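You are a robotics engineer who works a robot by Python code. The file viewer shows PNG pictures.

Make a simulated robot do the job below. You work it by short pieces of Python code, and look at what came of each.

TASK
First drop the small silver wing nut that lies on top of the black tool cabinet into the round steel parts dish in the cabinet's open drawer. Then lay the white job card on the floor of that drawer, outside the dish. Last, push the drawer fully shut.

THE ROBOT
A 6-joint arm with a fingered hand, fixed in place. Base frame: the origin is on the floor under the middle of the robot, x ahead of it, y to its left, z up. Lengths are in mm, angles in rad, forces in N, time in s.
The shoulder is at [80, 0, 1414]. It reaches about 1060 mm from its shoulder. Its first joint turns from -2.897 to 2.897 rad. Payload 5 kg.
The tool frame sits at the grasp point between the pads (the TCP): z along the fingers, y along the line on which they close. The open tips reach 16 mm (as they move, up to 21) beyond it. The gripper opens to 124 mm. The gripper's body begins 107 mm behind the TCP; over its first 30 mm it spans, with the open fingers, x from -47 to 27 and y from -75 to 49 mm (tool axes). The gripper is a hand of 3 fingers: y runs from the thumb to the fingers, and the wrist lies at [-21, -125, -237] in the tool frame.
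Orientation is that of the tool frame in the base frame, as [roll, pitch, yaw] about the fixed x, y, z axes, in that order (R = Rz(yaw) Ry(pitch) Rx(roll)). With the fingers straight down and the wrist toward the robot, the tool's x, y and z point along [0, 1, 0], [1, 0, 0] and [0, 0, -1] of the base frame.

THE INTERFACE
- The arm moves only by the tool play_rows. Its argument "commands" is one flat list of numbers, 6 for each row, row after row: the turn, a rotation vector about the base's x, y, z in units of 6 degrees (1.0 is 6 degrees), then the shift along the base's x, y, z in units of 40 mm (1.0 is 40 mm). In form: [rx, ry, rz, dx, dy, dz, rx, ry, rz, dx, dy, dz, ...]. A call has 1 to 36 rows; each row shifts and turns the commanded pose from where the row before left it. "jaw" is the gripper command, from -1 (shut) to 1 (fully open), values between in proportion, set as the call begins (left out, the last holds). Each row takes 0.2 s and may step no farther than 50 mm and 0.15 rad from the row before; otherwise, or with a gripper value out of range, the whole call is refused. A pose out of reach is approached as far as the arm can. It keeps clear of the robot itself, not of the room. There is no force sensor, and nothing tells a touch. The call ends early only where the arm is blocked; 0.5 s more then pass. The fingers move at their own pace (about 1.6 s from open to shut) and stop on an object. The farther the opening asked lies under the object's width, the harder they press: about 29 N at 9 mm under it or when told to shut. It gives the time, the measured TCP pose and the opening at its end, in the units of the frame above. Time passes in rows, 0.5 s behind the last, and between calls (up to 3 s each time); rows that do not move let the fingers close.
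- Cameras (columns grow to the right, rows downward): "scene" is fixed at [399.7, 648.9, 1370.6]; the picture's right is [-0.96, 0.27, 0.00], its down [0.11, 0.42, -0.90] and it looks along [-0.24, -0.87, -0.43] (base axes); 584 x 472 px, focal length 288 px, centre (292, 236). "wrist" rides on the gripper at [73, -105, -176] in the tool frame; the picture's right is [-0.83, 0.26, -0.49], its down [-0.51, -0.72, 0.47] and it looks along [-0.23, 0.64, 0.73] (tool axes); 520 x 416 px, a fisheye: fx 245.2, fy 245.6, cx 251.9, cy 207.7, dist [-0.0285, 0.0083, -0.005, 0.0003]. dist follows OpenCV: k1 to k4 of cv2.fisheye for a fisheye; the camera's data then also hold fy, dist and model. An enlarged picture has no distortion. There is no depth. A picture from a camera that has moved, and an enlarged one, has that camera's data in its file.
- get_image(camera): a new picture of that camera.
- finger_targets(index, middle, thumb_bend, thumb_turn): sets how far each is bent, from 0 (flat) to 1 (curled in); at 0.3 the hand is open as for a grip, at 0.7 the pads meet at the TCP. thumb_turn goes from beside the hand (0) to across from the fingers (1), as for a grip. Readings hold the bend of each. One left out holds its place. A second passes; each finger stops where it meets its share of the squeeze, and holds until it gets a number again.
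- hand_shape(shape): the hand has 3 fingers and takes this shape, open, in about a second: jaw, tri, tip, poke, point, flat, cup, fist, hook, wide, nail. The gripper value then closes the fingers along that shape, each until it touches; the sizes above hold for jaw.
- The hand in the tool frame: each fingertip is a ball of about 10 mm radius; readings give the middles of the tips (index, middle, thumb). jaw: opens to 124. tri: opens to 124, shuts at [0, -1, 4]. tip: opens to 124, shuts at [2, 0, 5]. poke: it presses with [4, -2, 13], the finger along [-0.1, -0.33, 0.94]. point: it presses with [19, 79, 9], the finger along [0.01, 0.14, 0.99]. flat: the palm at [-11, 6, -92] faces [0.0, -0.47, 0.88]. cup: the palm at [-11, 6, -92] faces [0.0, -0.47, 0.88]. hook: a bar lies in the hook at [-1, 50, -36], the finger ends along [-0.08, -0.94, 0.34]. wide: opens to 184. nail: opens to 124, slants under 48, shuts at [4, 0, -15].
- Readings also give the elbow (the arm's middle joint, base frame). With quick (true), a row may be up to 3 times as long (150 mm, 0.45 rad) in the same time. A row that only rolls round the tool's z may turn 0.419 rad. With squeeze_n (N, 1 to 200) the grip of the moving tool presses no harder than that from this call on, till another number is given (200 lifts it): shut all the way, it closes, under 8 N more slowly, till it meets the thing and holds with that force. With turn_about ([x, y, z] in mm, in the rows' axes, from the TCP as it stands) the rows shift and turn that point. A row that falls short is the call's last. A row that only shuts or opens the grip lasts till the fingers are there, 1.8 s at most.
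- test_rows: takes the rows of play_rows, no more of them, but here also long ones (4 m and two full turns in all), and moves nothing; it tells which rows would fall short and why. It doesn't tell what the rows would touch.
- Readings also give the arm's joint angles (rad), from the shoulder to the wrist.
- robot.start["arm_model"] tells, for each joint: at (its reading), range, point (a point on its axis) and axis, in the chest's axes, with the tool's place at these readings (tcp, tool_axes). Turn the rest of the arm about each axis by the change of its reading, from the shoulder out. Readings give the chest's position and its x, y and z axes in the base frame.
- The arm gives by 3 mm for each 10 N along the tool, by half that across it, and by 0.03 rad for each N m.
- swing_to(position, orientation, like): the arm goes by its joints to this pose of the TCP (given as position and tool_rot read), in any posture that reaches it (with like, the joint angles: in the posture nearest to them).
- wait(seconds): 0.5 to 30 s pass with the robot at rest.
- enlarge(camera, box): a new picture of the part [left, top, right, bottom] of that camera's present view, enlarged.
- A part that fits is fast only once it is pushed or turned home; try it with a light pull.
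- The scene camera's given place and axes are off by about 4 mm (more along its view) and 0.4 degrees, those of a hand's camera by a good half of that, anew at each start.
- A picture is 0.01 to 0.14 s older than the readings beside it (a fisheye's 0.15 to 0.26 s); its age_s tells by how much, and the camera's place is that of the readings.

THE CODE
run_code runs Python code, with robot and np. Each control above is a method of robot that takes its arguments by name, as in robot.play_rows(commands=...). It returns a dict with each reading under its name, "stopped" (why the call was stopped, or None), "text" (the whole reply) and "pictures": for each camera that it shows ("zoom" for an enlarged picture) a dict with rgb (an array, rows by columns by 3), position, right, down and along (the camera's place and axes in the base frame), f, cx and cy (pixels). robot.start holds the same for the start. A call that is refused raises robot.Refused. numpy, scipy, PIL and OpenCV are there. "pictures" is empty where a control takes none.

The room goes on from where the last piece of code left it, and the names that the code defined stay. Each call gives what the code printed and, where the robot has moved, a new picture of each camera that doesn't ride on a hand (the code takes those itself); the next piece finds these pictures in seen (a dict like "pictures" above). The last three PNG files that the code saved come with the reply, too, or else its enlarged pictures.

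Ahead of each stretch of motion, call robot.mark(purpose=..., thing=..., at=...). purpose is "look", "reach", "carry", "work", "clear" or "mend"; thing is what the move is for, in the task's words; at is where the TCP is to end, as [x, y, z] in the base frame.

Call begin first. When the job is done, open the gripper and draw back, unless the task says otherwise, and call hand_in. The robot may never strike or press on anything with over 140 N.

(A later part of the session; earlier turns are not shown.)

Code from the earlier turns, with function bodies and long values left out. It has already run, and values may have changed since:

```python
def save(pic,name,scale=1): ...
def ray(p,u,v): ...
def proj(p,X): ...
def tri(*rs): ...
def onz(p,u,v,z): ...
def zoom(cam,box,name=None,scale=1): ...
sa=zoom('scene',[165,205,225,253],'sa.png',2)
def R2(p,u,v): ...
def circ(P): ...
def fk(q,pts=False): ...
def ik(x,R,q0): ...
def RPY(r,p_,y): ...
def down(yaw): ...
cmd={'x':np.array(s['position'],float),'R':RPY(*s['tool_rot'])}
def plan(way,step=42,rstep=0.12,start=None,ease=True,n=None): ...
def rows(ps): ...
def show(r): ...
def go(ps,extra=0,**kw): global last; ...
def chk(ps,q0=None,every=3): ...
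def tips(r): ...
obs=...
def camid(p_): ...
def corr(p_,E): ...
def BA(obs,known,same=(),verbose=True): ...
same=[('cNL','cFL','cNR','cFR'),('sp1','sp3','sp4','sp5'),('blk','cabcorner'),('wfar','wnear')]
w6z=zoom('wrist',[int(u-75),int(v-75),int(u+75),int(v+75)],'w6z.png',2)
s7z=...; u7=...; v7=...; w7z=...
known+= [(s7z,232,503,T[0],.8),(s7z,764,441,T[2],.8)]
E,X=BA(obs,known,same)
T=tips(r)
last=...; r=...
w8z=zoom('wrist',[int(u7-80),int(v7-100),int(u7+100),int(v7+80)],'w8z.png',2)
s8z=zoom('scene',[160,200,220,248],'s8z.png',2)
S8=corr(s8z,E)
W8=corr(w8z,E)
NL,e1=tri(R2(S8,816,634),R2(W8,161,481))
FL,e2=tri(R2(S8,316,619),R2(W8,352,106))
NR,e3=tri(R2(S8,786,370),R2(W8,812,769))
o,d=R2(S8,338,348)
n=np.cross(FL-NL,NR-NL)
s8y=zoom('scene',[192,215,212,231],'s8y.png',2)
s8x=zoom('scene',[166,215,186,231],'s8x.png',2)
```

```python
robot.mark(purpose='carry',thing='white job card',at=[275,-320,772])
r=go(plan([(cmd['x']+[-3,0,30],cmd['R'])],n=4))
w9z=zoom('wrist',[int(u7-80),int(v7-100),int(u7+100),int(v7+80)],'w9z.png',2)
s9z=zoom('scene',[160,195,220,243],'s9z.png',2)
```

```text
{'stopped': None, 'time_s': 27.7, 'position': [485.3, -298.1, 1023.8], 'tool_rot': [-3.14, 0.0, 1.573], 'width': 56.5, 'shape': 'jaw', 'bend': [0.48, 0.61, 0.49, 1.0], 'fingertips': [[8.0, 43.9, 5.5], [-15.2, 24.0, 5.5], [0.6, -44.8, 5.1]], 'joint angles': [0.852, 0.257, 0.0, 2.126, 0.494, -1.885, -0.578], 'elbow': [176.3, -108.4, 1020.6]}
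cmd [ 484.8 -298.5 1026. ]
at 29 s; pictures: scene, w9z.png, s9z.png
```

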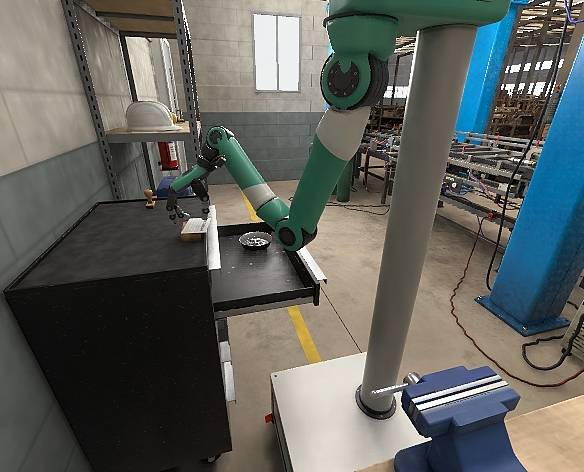

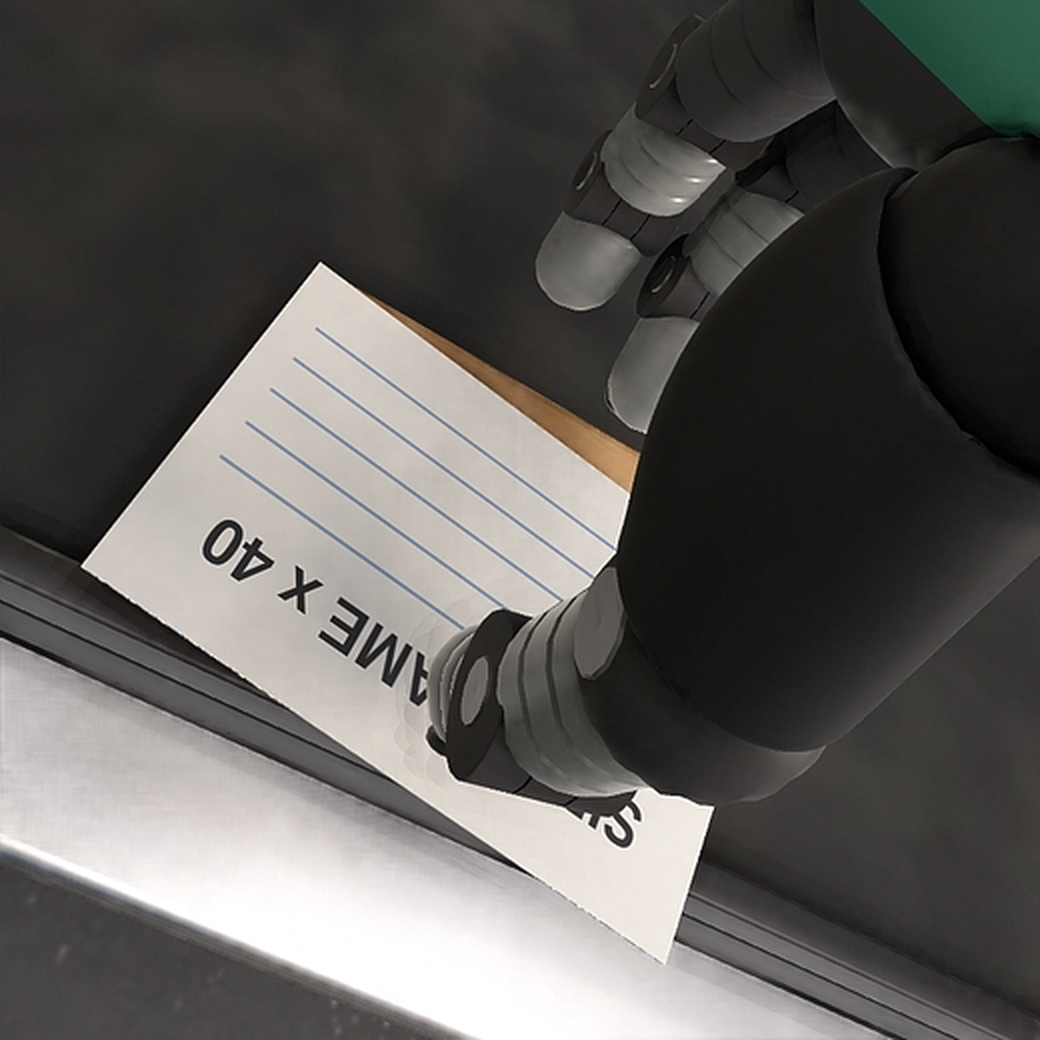

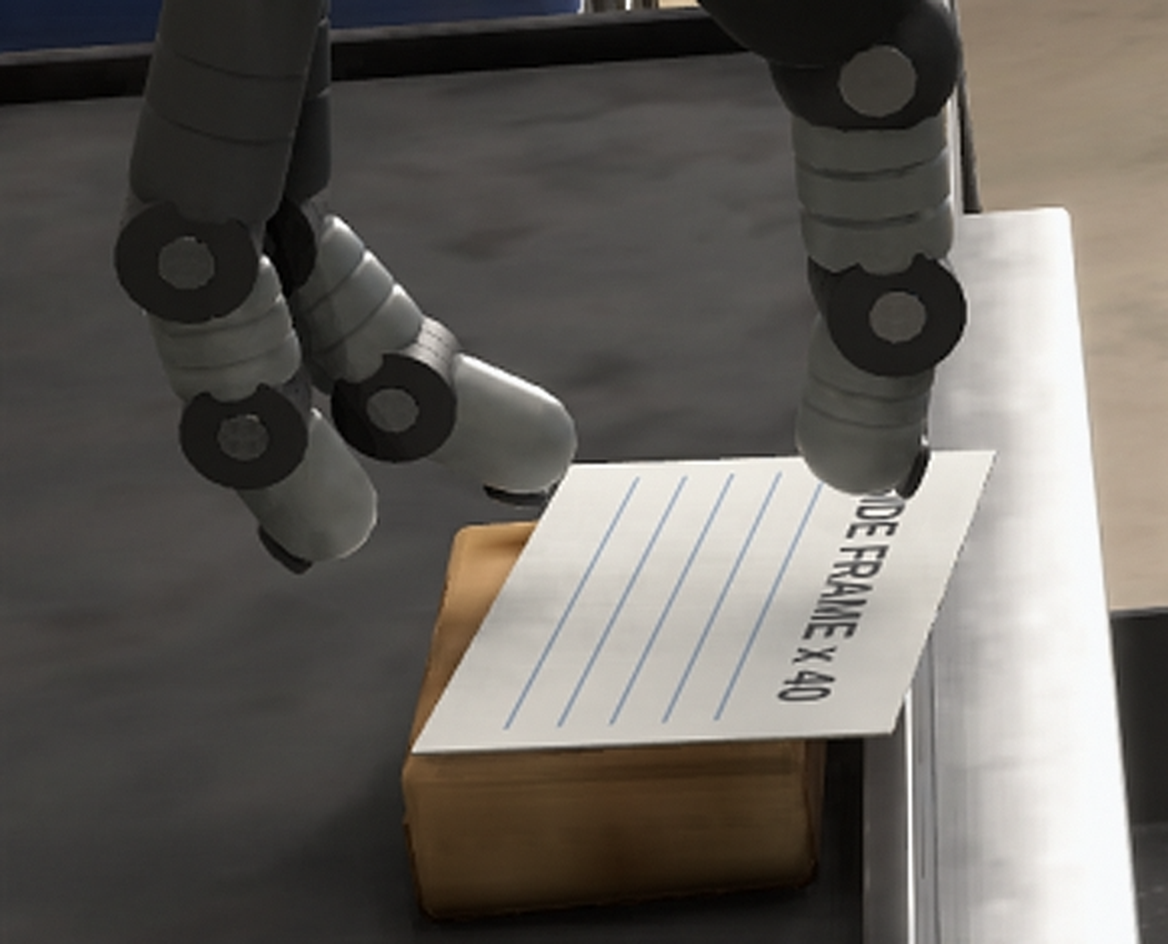

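```python
g=robot.get_image(camera='scene');show(g)
S9=corr(s9z,E);W9=corr(w9z,E)
for n,a,b in [('NL',(893,735),(81,566)),('FL',(412,751),(320,262)),('NR',(995,450),(665,964))]:
    print(n,tri(R2(S9,*a),R2(W9,*b)),onz(S9,a[0]/2,a[1]/2,991.2),onz(W9,b[0]/2,b[1]/2,991.2))
print('block',onz(S9,814/2,878/2,960.7),onz(S9,423/2,918/2,960.7),onz(S9,455/2,528/2,990.5))
def ony(p_,u,v,y):
    o,d=R2(corr(p_,E),u,v);return (o+d*(y-o[1])/d[1]).round(1)
print('thumb DIP',ony(s8y,727,365,-288),'ball',ony(s8y,665,545,-299),'MCP',ony(s8z,881,160,-287))
print('index DIP',ony(s8x,480,566,-280.5),'PIP',ony(s8x,393,287,-280.5))
print('open93 thumb DIP',ony(s7z,774,352,-286),'ball',ony(s7z,764,441,-297),'index DIP',ony(s7z,195,450,-278),'PIP',ony(s7z,178,315,-278),'ball',ony(s7z,232,503,-289))
# front rim of the cabinet
se=zoom('scene',[195,255,230,283],'se.png',2)
wf=zoom('wrist',[120,230,200,310],'wf.png',2)
sg=zoom('scene',[160,195,220,243],'sg.png',2)
```

```text
{'stopped': None}
NL (array([ 439.6, -232.9,  991.1]), [0.0, 0.0]) [ 439.6 -232.7  991.2] [ 439.5 -232.9  991.2]
FL (array([ 514.6, -244.2,  991.9]), [0.1, 0.1]) [ 514.9 -245.9  991.2] [ 514.9 -244.3  991.2]
NR (array([ 420.7, -358.5,  991.6]), [0.2, 0.2]) [ 420.9 -359.6  991.2] [ 420.6 -358.7  991.2]
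block [ 455.8 -246.7  960.7] [ 517.8 -247.3  960.7] [ 514.4 -346.5  990.5]
thumb DIP [ 434.8 -288.  1013.4] ball [ 443.9 -299.   989.6] MCP [ 433.9 -287.  1054.6]
index DIP [ 540.7 -280.5 1005.1] PIP [ 544.  -280.5 1035.6]
open93 thumb DIP [ 425.6 -286.  1049.8] ball [ 430.5 -297.  1024.8] index DIP [ 548.3 -278.  1041.1] PIP [ 546.6 -278.  1071.8] ball [ 544.5 -289.  1024.1]
at 30 s; pictures: se.png, wf.png, sg.png
```

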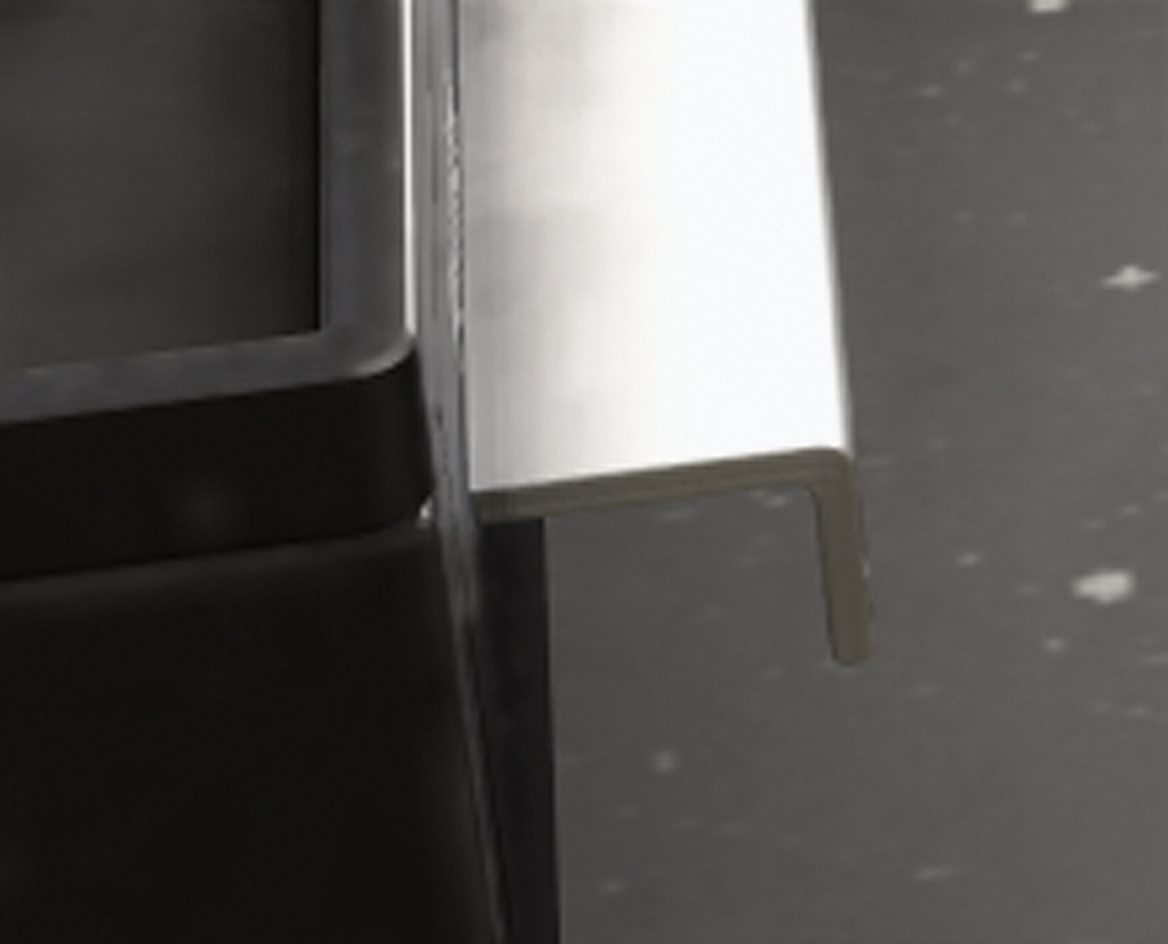

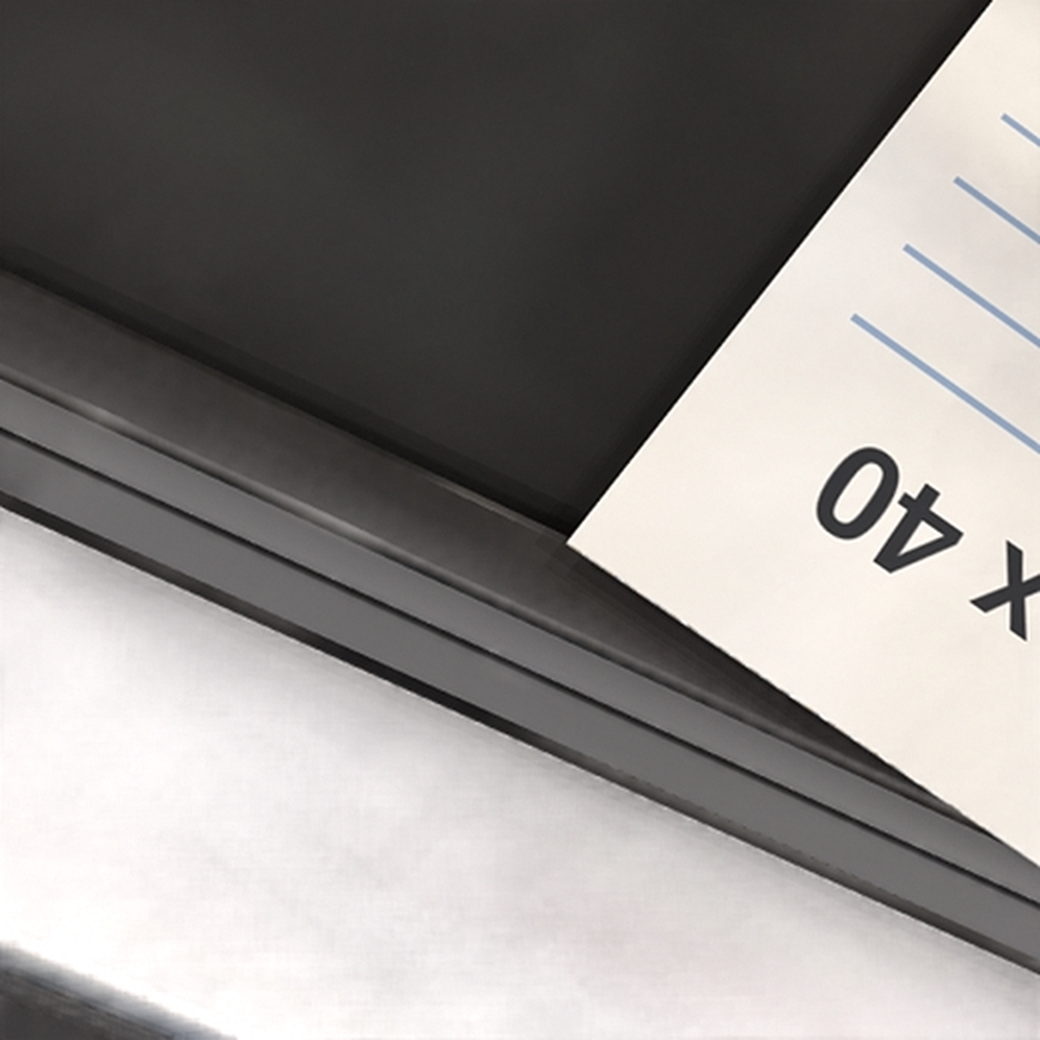

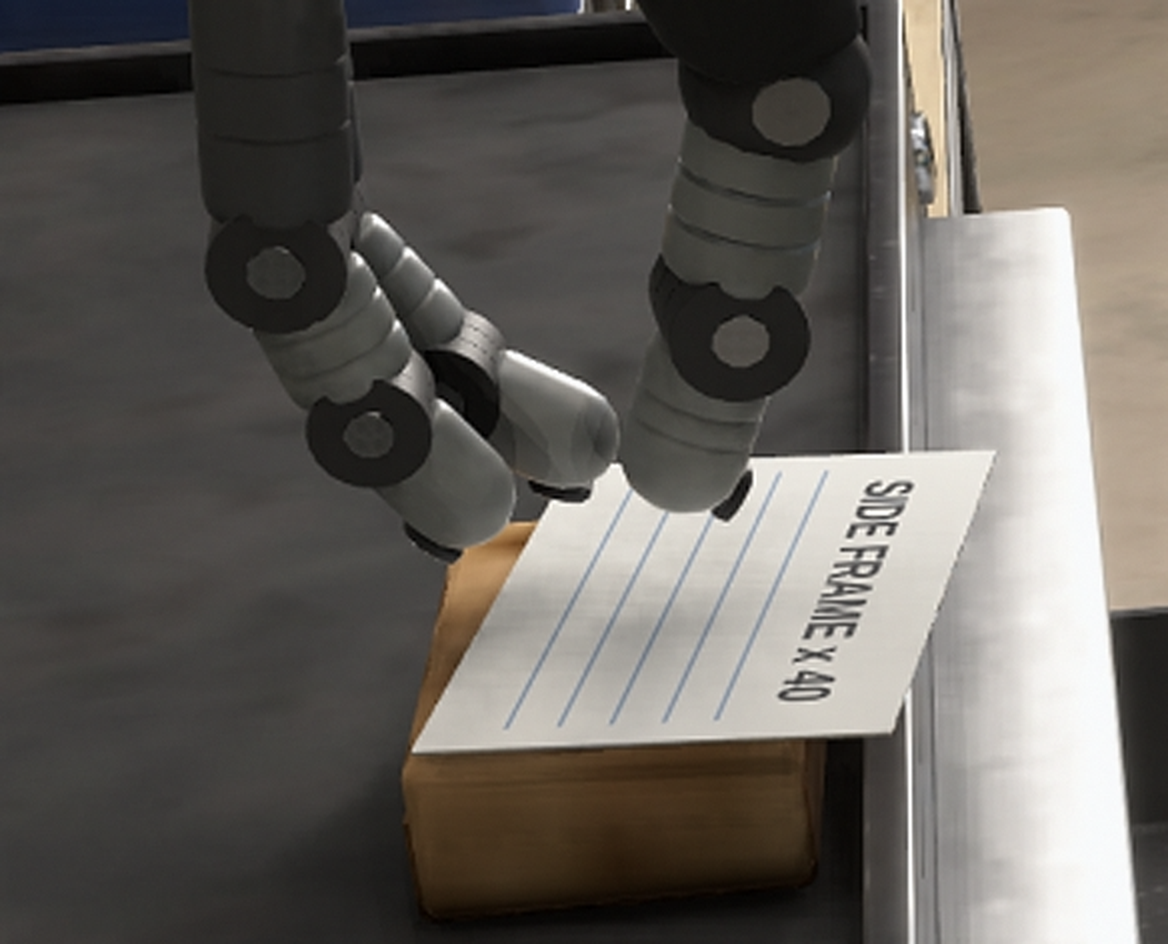

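```python
yawc=np.pi/2-0.149
U=np.array([np.cos(-0.149),np.sin(-0.149),0]);V=np.array([-U[1],U[0],0])
COM=np.array([467.65,-301.35,0])
G=COM+U*20.8+V*1.2;G[2]=988.0   # wanted measured TCP
print(G)
robot.mark(purpose='mend',thing='white job card',at=[float(a) for a in G.round(0)])
r=go(plan([(G-4*U+[0,0,29],down(yawc))],n=7),jaw=1)
print(tips(r))
if r['width']>118:
    r=go(plan([(G-4*U+[0,0,1.3],down(yawc))],n=4));print(tips(r))
w10=zoom('wrist',[int(u7-80),int(v7-90),int(u7+110),int(v7+100)],'w10.png',2)
s10=zoom('scene',[160,200,225,252],'s10.png',2)
```

```text
[ 488.39767559 -303.25104114  988.        ]
{'stopped': None, 'time_s': 32.1, 'position': [485.7, -303.4, 1016.0], 'tool_rot': [-3.137, -0.001, 1.416], 'width': 123.5, 'shape': 'jaw', 'bend': [0.3, 0.3, 0.3, 0.97], 'fingertips': [[8.5, 71.4, 4.6], [-15.6, 71.9, 5.5], [-0.2, -71.5, 2.2]], 'joint angles': [0.831, 0.218, 0.0, 2.154, 0.398, -1.824, -0.468], 'elbow': [167.4, -95.1, 1019.7]}
cmd [ 484.4 -302.7 1017. ]
[[ 557.5 -306.  1011.1]
 [ 554.3 -329.9 1010.2]
 [ 415.  -292.6 1014.1]]
{'stopped': None, 'time_s': 33.2, 'position': [484.0, -302.9, 987.7], 'tool_rot': [-3.135, 0.0, 1.419], 'width': 123.5, 'shape': 'jaw', 'bend': [0.3, 0.3, 0.3, 0.97], 'fingertips': [[8.5, 71.4, 4.6], [-15.6, 71.9, 5.5], [-0.2, -71.5, 2.2]], 'joint angles': [0.831, 0.176, 0.0, 2.119, 0.391, -1.754, -0.499], 'elbow': [154.9, -82.4, 1010.7]}
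cmd [ 484.4 -302.7  989.3]
[[ 555.8 -305.3  982.6]
 [ 552.7 -329.2  981.7]
 [ 413.3 -292.3  986. ]]
at 33 s; pictures: scene, w10.png, s10.png
```

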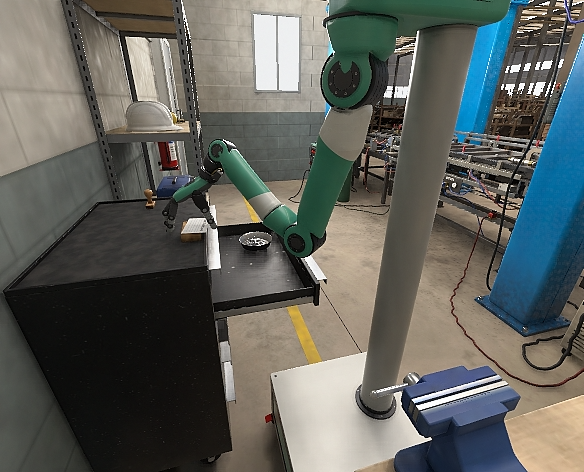

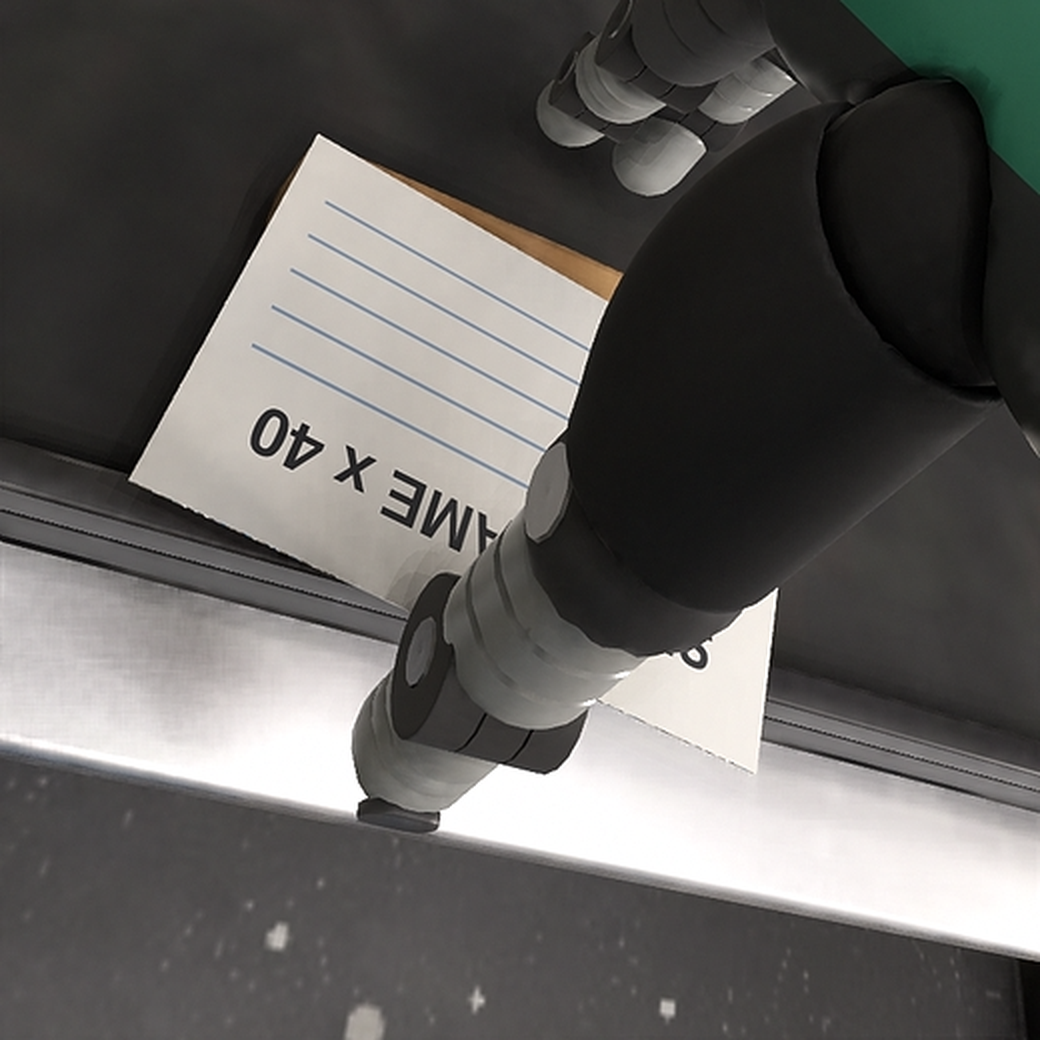

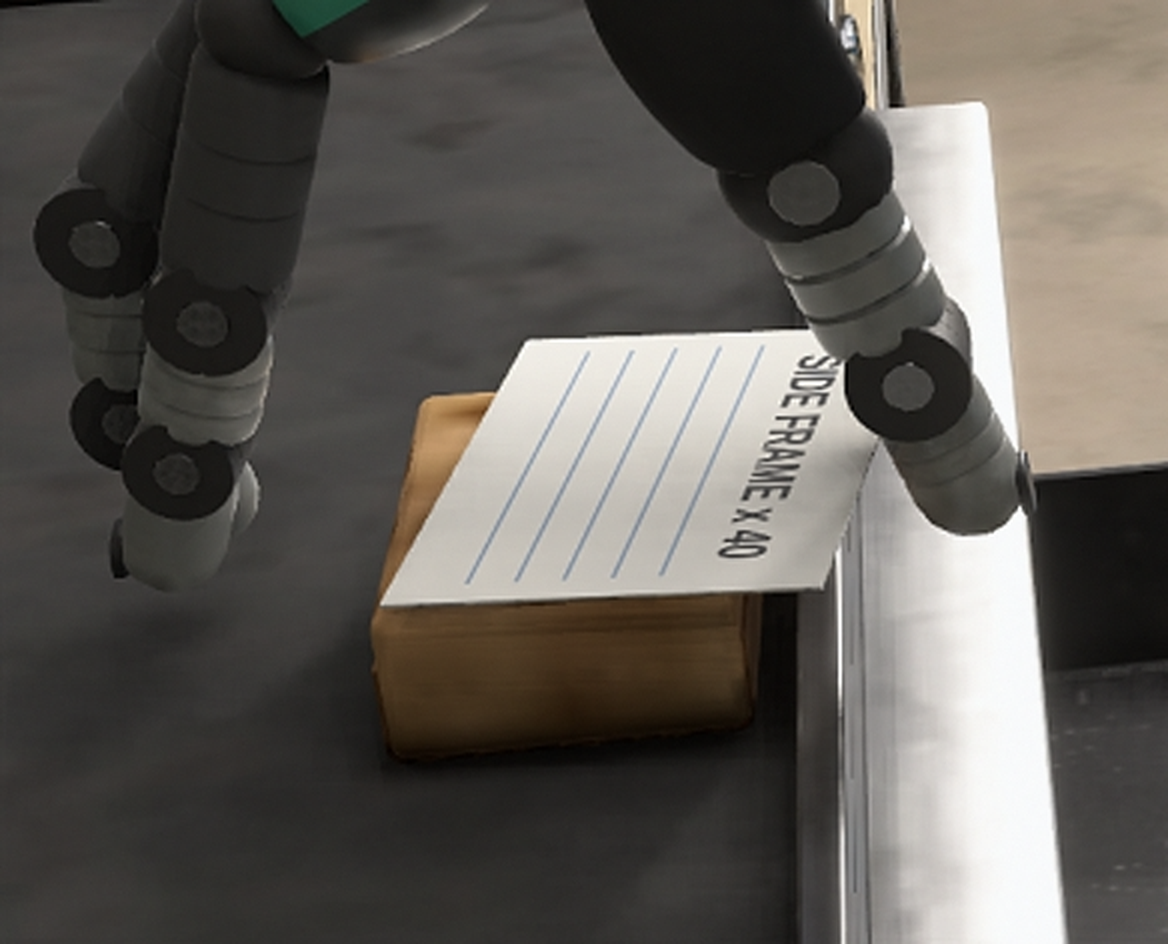

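```python
ps=[(cmd['x'].copy(),cmd['R'])]*3+plan([(cmd['x']+4*U,cmd['R'])],n=3,ease=False)[1:]
r=go(ps,jaw=-1+2*71/124);print(tips(r))
w11=zoom('wrist',[int(u7-80),int(v7-100),int(u7+110),int(v7+90)],'w11.png',2)
s11=zoom('scene',[160,200,225,252],'s11.png',2)
```

```text
{'stopped': None, 'time_s': 35.6, 'position': [486.7, -304.6, 988.0], 'tool_rot': [-3.135, 0.0, 1.419], 'width': 72.3, 'shape': 'jaw', 'bend': [0.47, 0.47, 0.46, 0.99], 'fingertips': [[8.5, 44.7, 4.9], [-15.3, 45.0, 5.0], [-0.3, -47.0, 4.2]], 'joint angles': [0.827, 0.182, 0.0, 2.11, 0.389, -1.751, -0.497], 'elbow': [158.2, -85.7, 1016.3]}
cmd [ 488.4 -303.3  989.3]
[[ 532.1 -303.   982.8]
 [ 528.8 -326.5  982.7]
 [ 440.2 -297.8  984.1]]
at 36 s; pictures: scene, w11.png, s11.png
```

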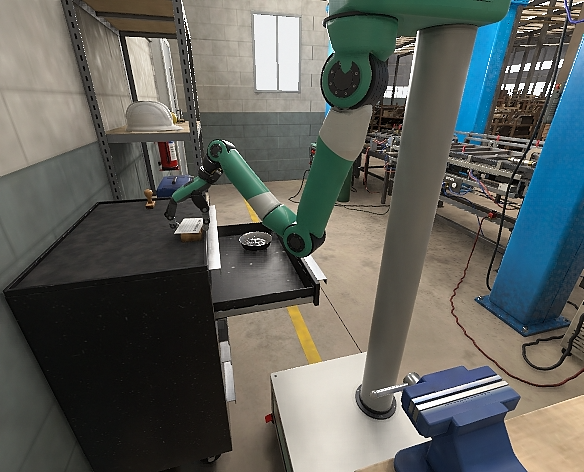

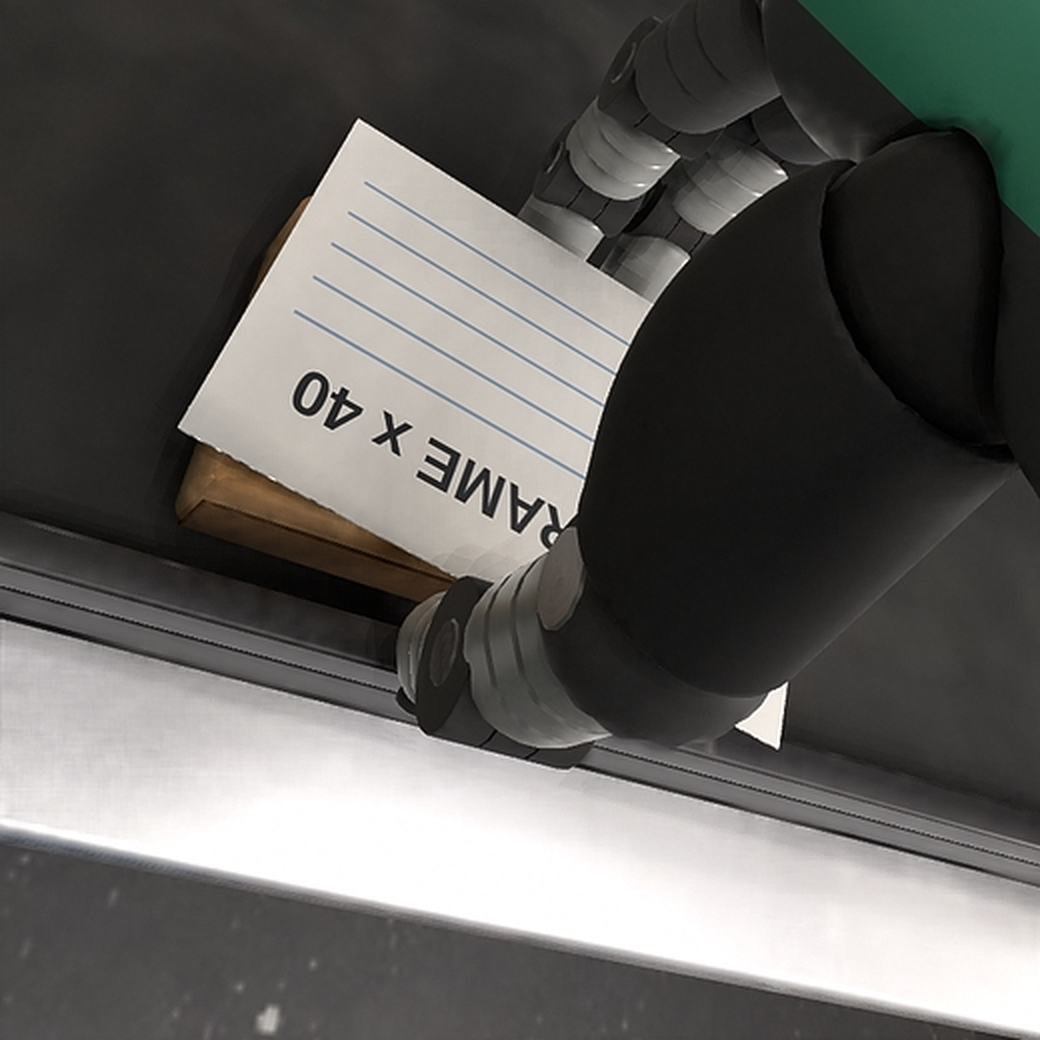

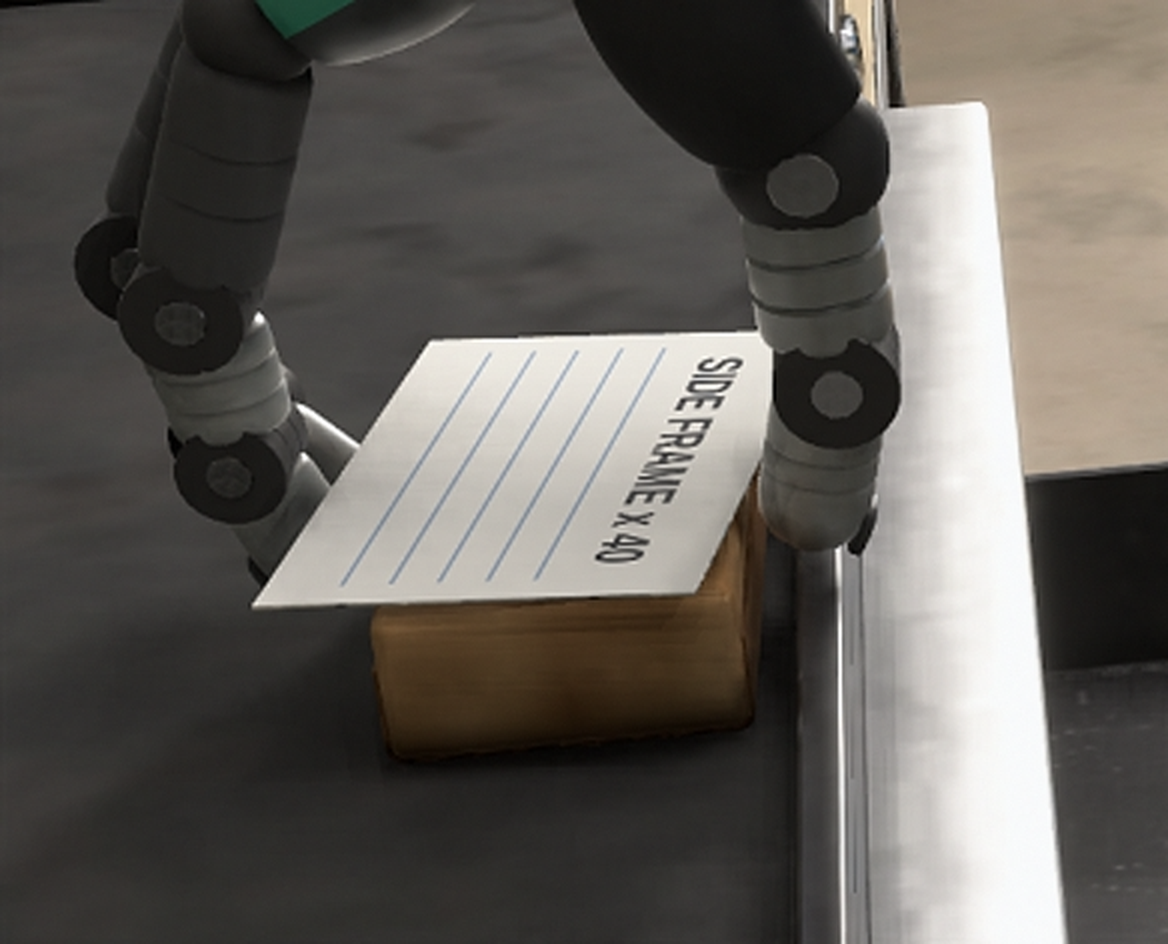

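```python
def intool(P,r=None):
    r=r or last
    return ((np.array(P)-r['position'])@RPY(*r['tool_rot'])).round(1)
def cardpose(S,W,pts):
    out={}
    for n,(a,b) in pts.items():
        P,e=tri(R2(corr(S,E),*a),R2(corr(W,E),*b));out[n]=P;print(n,P,e,'tool',intool(P))
    return out
c=cardpose(s11,w11,{'NL':((695,593),(178,428)),'FL':((251,606),(358,118))})
NR=onz(corr(w11,E),780/2,749/2,991.3);FR=onz(corr(s11,E),429/2,340/2,992);print(NR,intool(NR),FR,intool(FR))
print('COM',intool((NR+c['FL'])/2))
```

```text
NL [ 461.9 -237.   991.2] [0.3, 0.3] tool [ 63.1 -34.8  -3. ]
FL [ 536.7 -250.1  991.5] [0.1, 0.1] tool [61.4 41.2 -3.8]
[ 439.9 -361.9  991.3] [-63.7 -37.6  -3.1] [ 514.1 -373.8  992. ] [-64.3  37.5  -4.2]
COM [-1.1  1.8 -3.4]
at 36 s; pictures: none, as the robot has not moved
```

```python
ps=plan([(cmd['x']+2.5*U+[0,0,1],cmd['R'])],n=2,ease=False)
r=go(ps,jaw=-1+2*65/124);print(tips(r))
w12=zoom('wrist',[int(u7-80),int(v7-100),int(u7+110),int(v7+90)],'w12.png',2)
s12=zoom('scene',[160,200,225,252],'s12.png',2)
```

```text
{'stopped': None, 'time_s': 36.4, 'position': [489.5, -304.9, 988.3], 'tool_rot': [-3.136, 0.0, 1.419], 'width': 64.0, 'shape': 'jaw', 'bend': [0.5, 0.5, 0.48, 1.0], 'fingertips': [[8.0, 41.2, 5.5], [-15.3, 40.9, 5.3], [0.2, -43.6, 3.7]], 'joint angles': [0.824, 0.187, 0.0, 2.107, 0.387, -1.751, -0.496], 'elbow': [159.3, -83.2, 1013.3]}
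cmd [ 490.9 -303.6  990.3]
[[ 531.4 -303.2  982.6]
 [ 527.6 -326.2  982.8]
 [ 446.4 -298.1  984.8]]
at 36 s; pictures: scene, w12.png, s12.png
```

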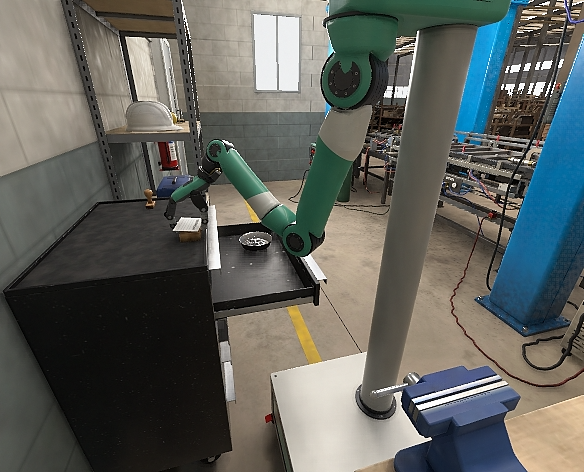

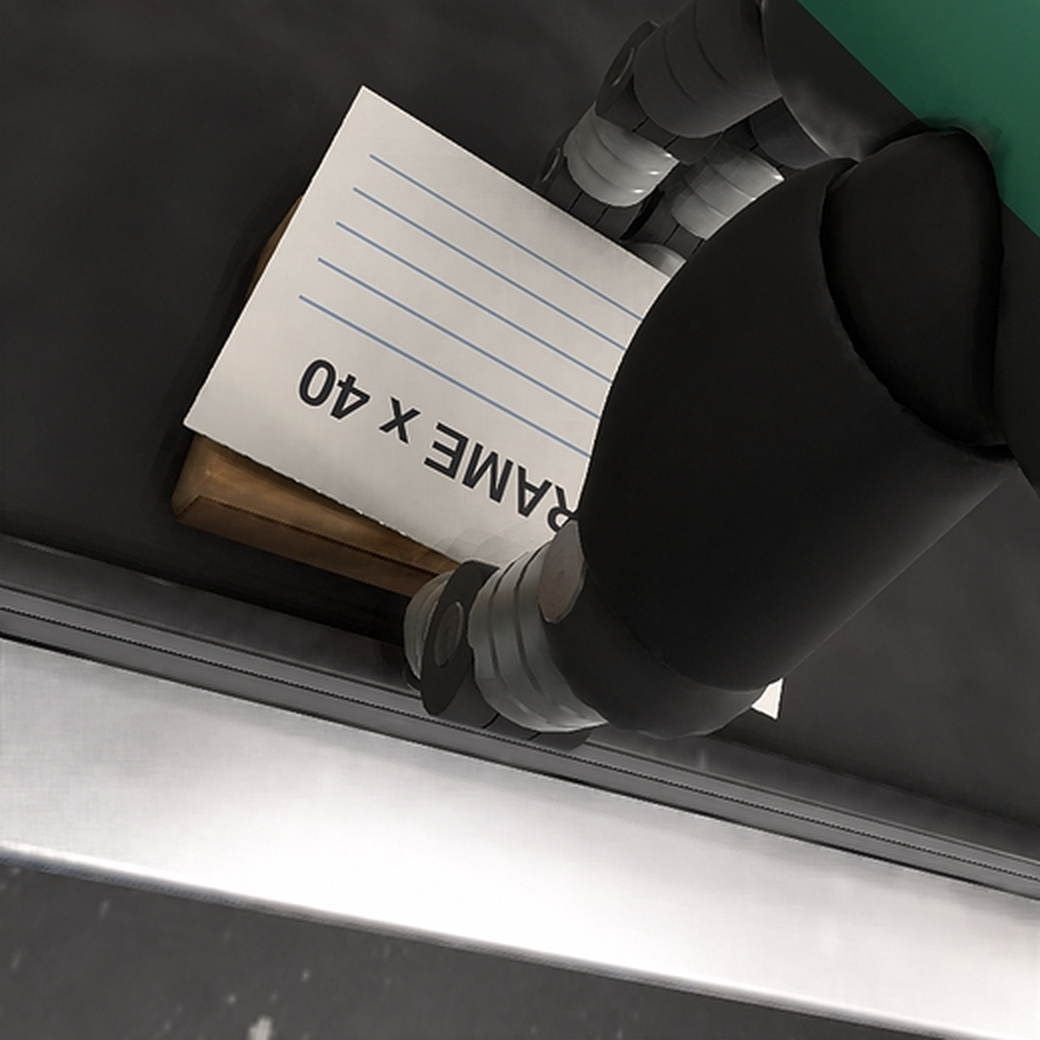

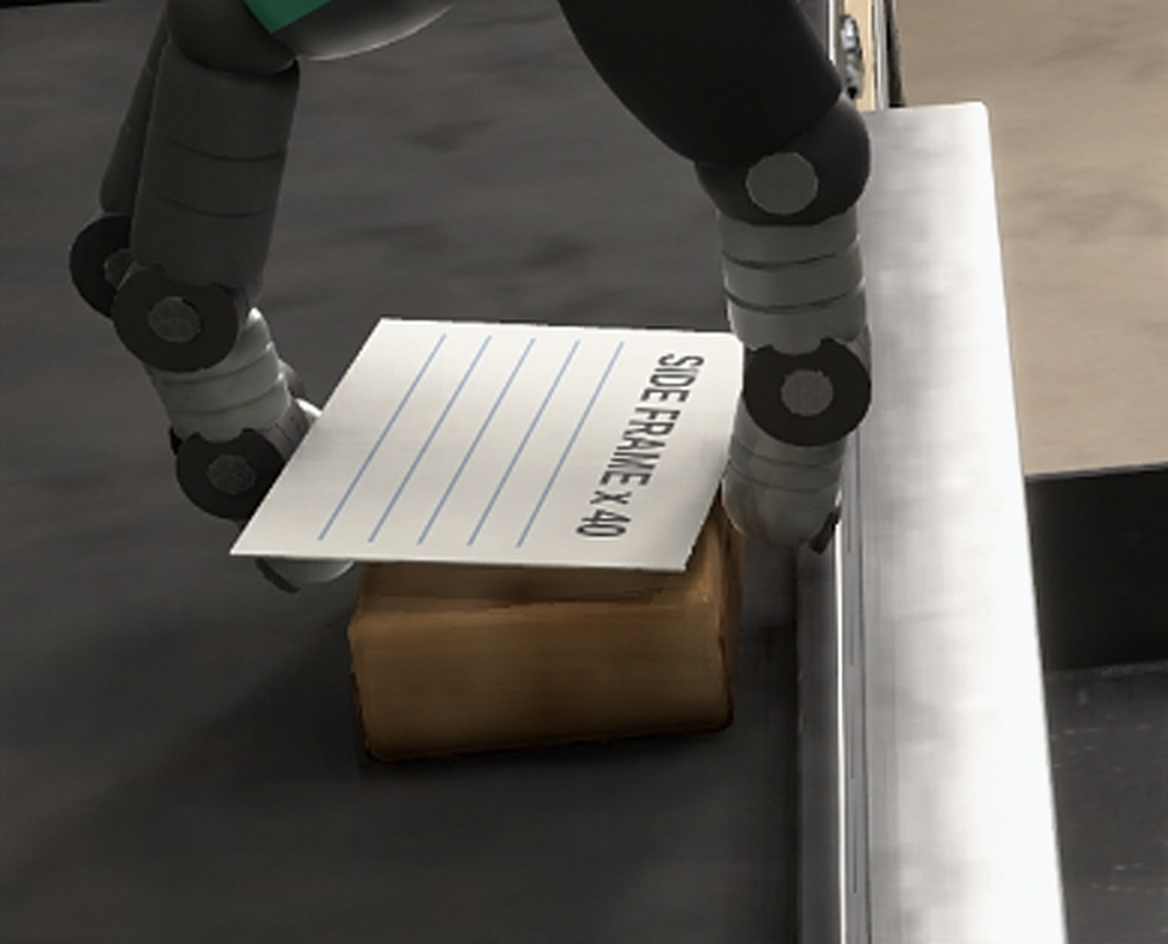

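```python
c=cardpose(s12,w12,{'NL':((685,570),(183,425)),'FL':((229,553),(363,86))})
def ondist(p_,uv,P,L):
    o,d=R2(corr(p_,E),*uv);b=d@(o-P);cc=(o-P)@(o-P)-L*L;ds=np.sqrt(max(b*b-cc,0));return [(o+d*(-b+sg*ds)).round(1) for sg in(-1,1)]
print('NR',[ (q,intool(q)) for q in ondist(w12,(778,719),c['NL'],127.3)])
print('FR',[ (q,intool(q)) for q in ondist(s12,(381,318),c['FL'],127.3)])
for nm,S_,a,b in (('s11',s11,(752,720),(392,758)),('s12',s12,(731,722),(371,760))):
    print(nm,onz(corr(S_,E),a[0]/2,a[1]/2,960.7),onz(corr(S_,E),b[0]/2,b[1]/2,960.7))
print('near face',[onz(corr(w12,E),a/2,b/2,960.7) for a,b in ((180,523),(410,596))],[onz(corr(w11,E),a/2,b/2,960.7) for a,b in ((184,529),(418,600))])
print('top edge',[onz(corr(w12,E),a/2,b/2,990.5) for a,b in ((200,495),(440,570))])
```

```text
NL [ 463.  -239.2  994.7] [0.1, 0.1] tool [ 60.9 -36.2  -6.2]
FL [ 538.4 -249.  1002.3] [0.0, 0.0] tool [ 62.7  39.8 -14.2]
NR [(array([ 413.3, -266.1, 1108.8]), array([  26.8,  -81.9, -120. ])), (array([ 447. , -365.4,  990.7]), array([-66.2, -32.9,  -2.2]))]
FR [(array([ 496. , -155.4, 1077.4]), array([148.8, -16.7, -89. ])), (array([ 522.4, -375.2,  996.9]), array([-64.5,  43.1,  -8.8]))]
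s11 [ 455.7 -247.   960.7] [ 517.5 -247.1  960.7]
s12 [ 459.4 -247.1  960.7] [ 521.1 -247.2  960.7]
near face [array([ 458.4, -249.2,  960.7]), array([ 457.9, -297. ,  960.7])] [array([ 456.1, -248.1,  960.7]), array([ 456. , -296.2,  960.7])]
top edge [array([ 454.6, -246.1,  990.5]), array([ 454.8, -290. ,  990.5])]
at 36 s; pictures: none, as the robot has not moved
```

```python
robot.mark(purpose='carry',thing='white job card',at=[275,-325,773])
r=go(plan([(cmd['x']+[0,0,26],cmd['R'])],n=5));print(tips(r))
w13=zoom('wrist',[int(u7-80),int(v7-100),int(u7+110),int(v7+90)],'w13.png',2)
s13=zoom('scene',[160,196,225,248],'s13.png',2)
```

```text
{'stopped': None, 'time_s': 37.7, 'position': [490.6, -303.7, 1015.0], 'tool_rot': [-3.136, 0.0, 1.419], 'width': 65.2, 'shape': 'jaw', 'bend': [0.49, 0.5, 0.48, 1.0], 'fingertips': [[8.8, 41.9, 5.0], [-14.9, 41.5, 4.2], [0.2, -43.5, 4.4]], 'joint angles': [0.822, 0.227, 0.0, 2.138, 0.393, -1.817, -0.466], 'elbow': [169.9, -97.9, 1018.3]}
cmd [ 490.9 -303.6 1016.3]
[[ 533.3 -301.3 1009.8]
 [ 529.3 -324.7 1010.6]
 [ 447.6 -296.9 1010.8]]
at 38 s; pictures: scene, w13.png, s13.png
```

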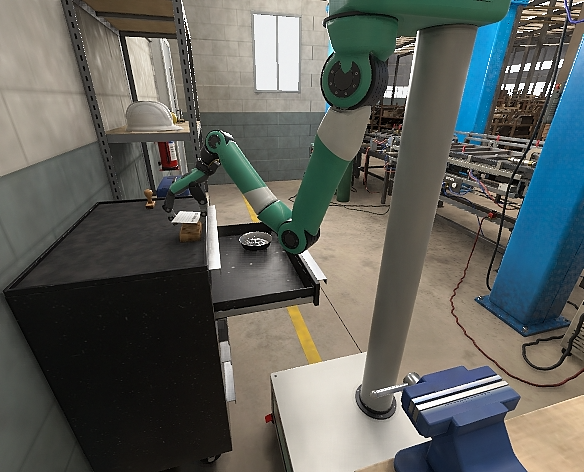

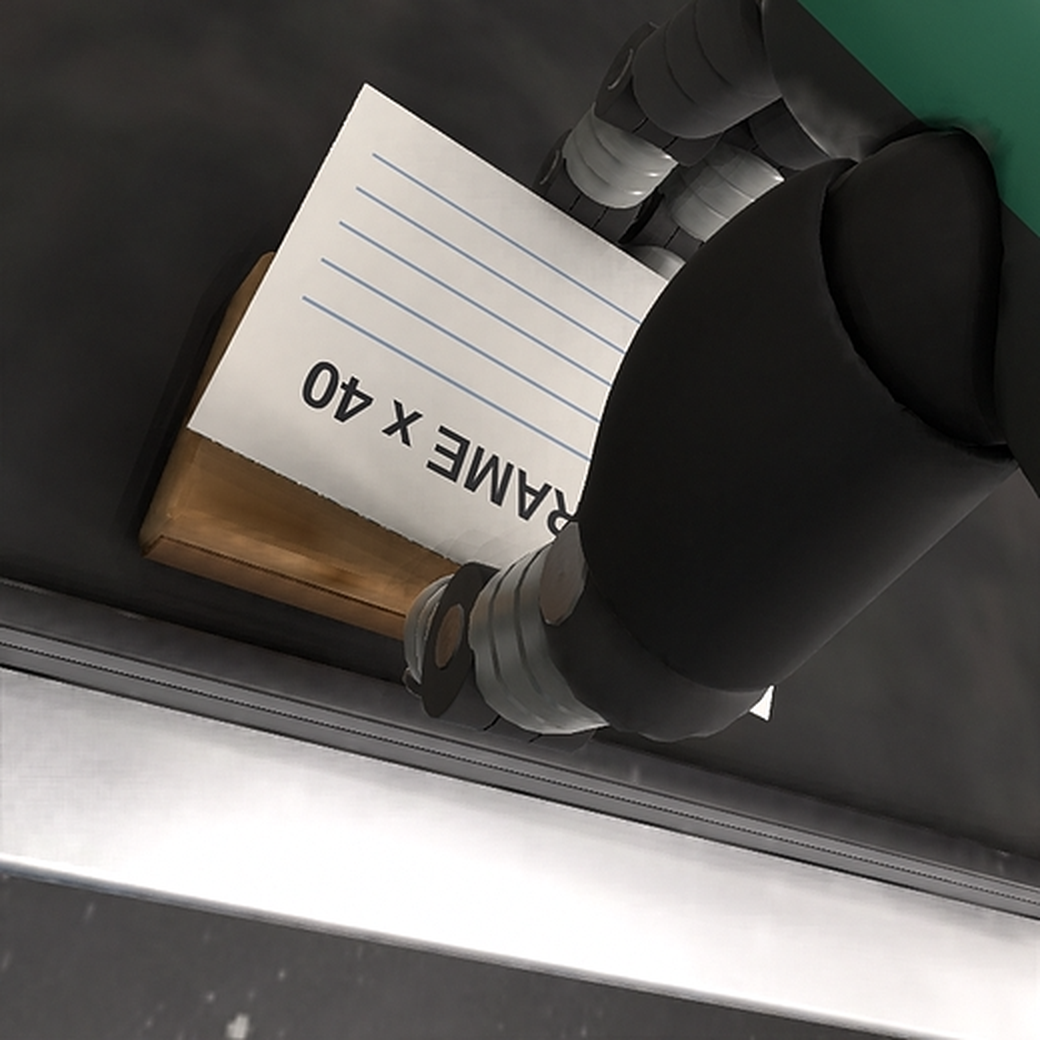

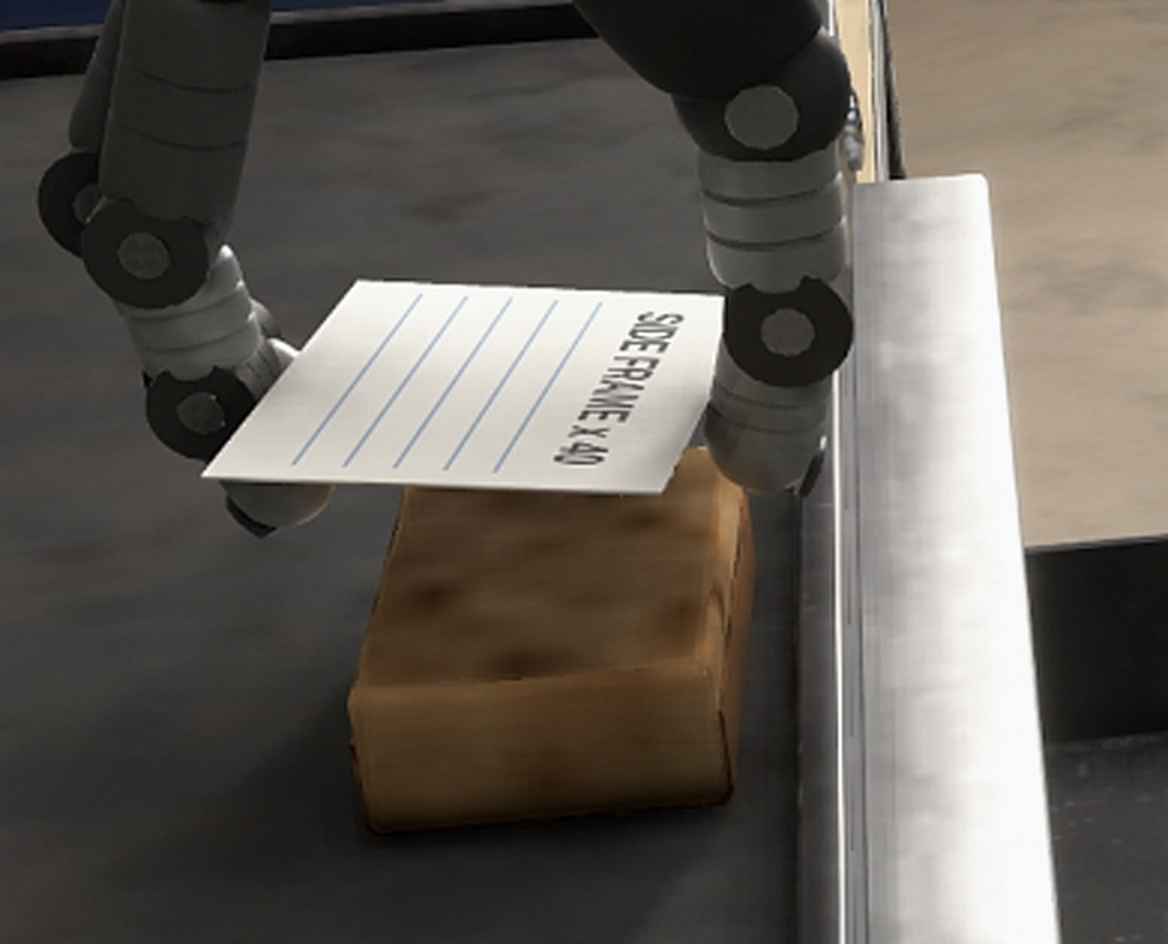

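```python
def smooth(way,vmax=26,ramp=4):
    fine=plan(way,step=1.0,rstep=.003,ease=False)
    L=len(fine)-1
    N=int(np.ceil(L/vmax))+ramp
    w=np.minimum(1,np.minimum((np.arange(N)+.6)/ramp,(np.arange(N)[::-1]+.6)/ramp))
    idx=np.round(np.r_[0,np.cumsum(w)]/w.sum()*L).astype(int)
    return [fine[i] for i in idx]
ps=smooth([(np.array([400,-310,1016.]),down(yawc+.02)),(np.array([305,-330,965.]),down(yawc+.06)),(np.array([277,-340,870.]),down(yawc+.1)),(np.array([275,-340,777.]),down(yawc+.12))])
chk(ps);print(len(ps),np.round([np.linalg.norm(b[0]-a[0]) for a,b in zip(ps[:-1],ps[1:])]))
t=robot.test_rows(commands=rows(ps))['text'];print(t)
if t.startswith('every row'):
    robot.mark(purpose='carry',thing='white job card',at=[275,-340,775])
    r=go(ps);print(tips(r))
    w14=zoom('wrist',[int(u7-80),int(v7-100),int(u7+110),int(v7+90)],'w14.png',2)
    s14=zoom('scene',[215,220,295,285],'s14.png',2)
```

```text
0 [ 491. -304. 1016.] [ 0.82  0.23  0.    2.14  0.4  -1.81 -0.47] elb [ 170.  -97. 1019.] wr [ 364. -306. 1254.] 0.0 []
3 [ 461. -305. 1016.] [ 0.88  0.19  0.    2.19  0.43 -1.85 -0.5 ] elb [ 155.  -90. 1014.] wr [ 334. -308. 1254.] 0.0 []
6 [ 392. -311. 1015.] [ 1.04  0.12  0.    2.28  0.53 -1.92 -0.6 ] elb [ 125.  -78. 1007.] wr [ 265. -317. 1253.] 0.0 []
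9 [ 322. -325.  983.] [ 1.24  0.04  0.    2.27  0.62 -1.93 -0.8 ] elb [  98.  -53. 1001.] wr [ 196. -334. 1220.] 0.0 []
12 [ 288. -336.  927.] [ 1.34 -0.03  0.    2.17  0.64 -1.86 -0.99] elb [ 86. -26. 998.] wr [ 162. -348. 1164.] 0.0 []
15 [ 276. -340.  852.] [ 1.37 -0.08  0.    2.01  0.63 -1.72 -1.17] elb [ 81.  -4. 997.] wr [ 151. -356. 1090.] 0.0 []
18 [ 275. -340.  790.] [ 1.38 -0.11  0.    1.87  0.63 -1.59 -1.28] elb [ 79.   5. 997.] wr [ 150. -357. 1028.] 0.0 []
20 [ 275. -340.  777.] [ 1.38 -0.11  0.    1.83  0.63 -1.56 -1.3 ] elb [ 79.   5. 997.] wr [ 150. -358. 1014.] 0.0 []
21 [ 4.  9. 17. 22. 23. 24. 25. 27. 27. 22. 20. 25. 26. 25. 25. 24. 22. 16.
  9.  4.]
every row is in reach
fingertips at the last pose, as now bent (base frame): [[317.0, -334.0, 771.0], [315.0, -357.0, 772.0], [231.0, -340.0, 772.0]]
{'stopped': None, 'time_s': 42.0, 'position': [274.6, -340.8, 776.4], 'tool_rot': [-3.137, -0.004, 1.537], 'width': 65.1, 'shape': 'jaw', 'bend': [0.49, 0.5, 0.48, 1.0], 'fingertips': [[8.8, 41.9, 5.0], [-14.9, 41.5, 4.2], [0.2, -43.5, 4.4]], 'joint angles': [1.377, -0.105, 0.0, 1.827, 0.625, -1.56, -1.297], 'elbow': [79.7, 5.0, 996.6]}
cmd [ 275. -340.  777.]
[[ 316.8 -333.4  771.2]
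 [ 315.6 -357.1  771.9]
 [ 231.1 -339.1  772.2]]
at 42 s; pictures: scene, w14.png, s14.png
```

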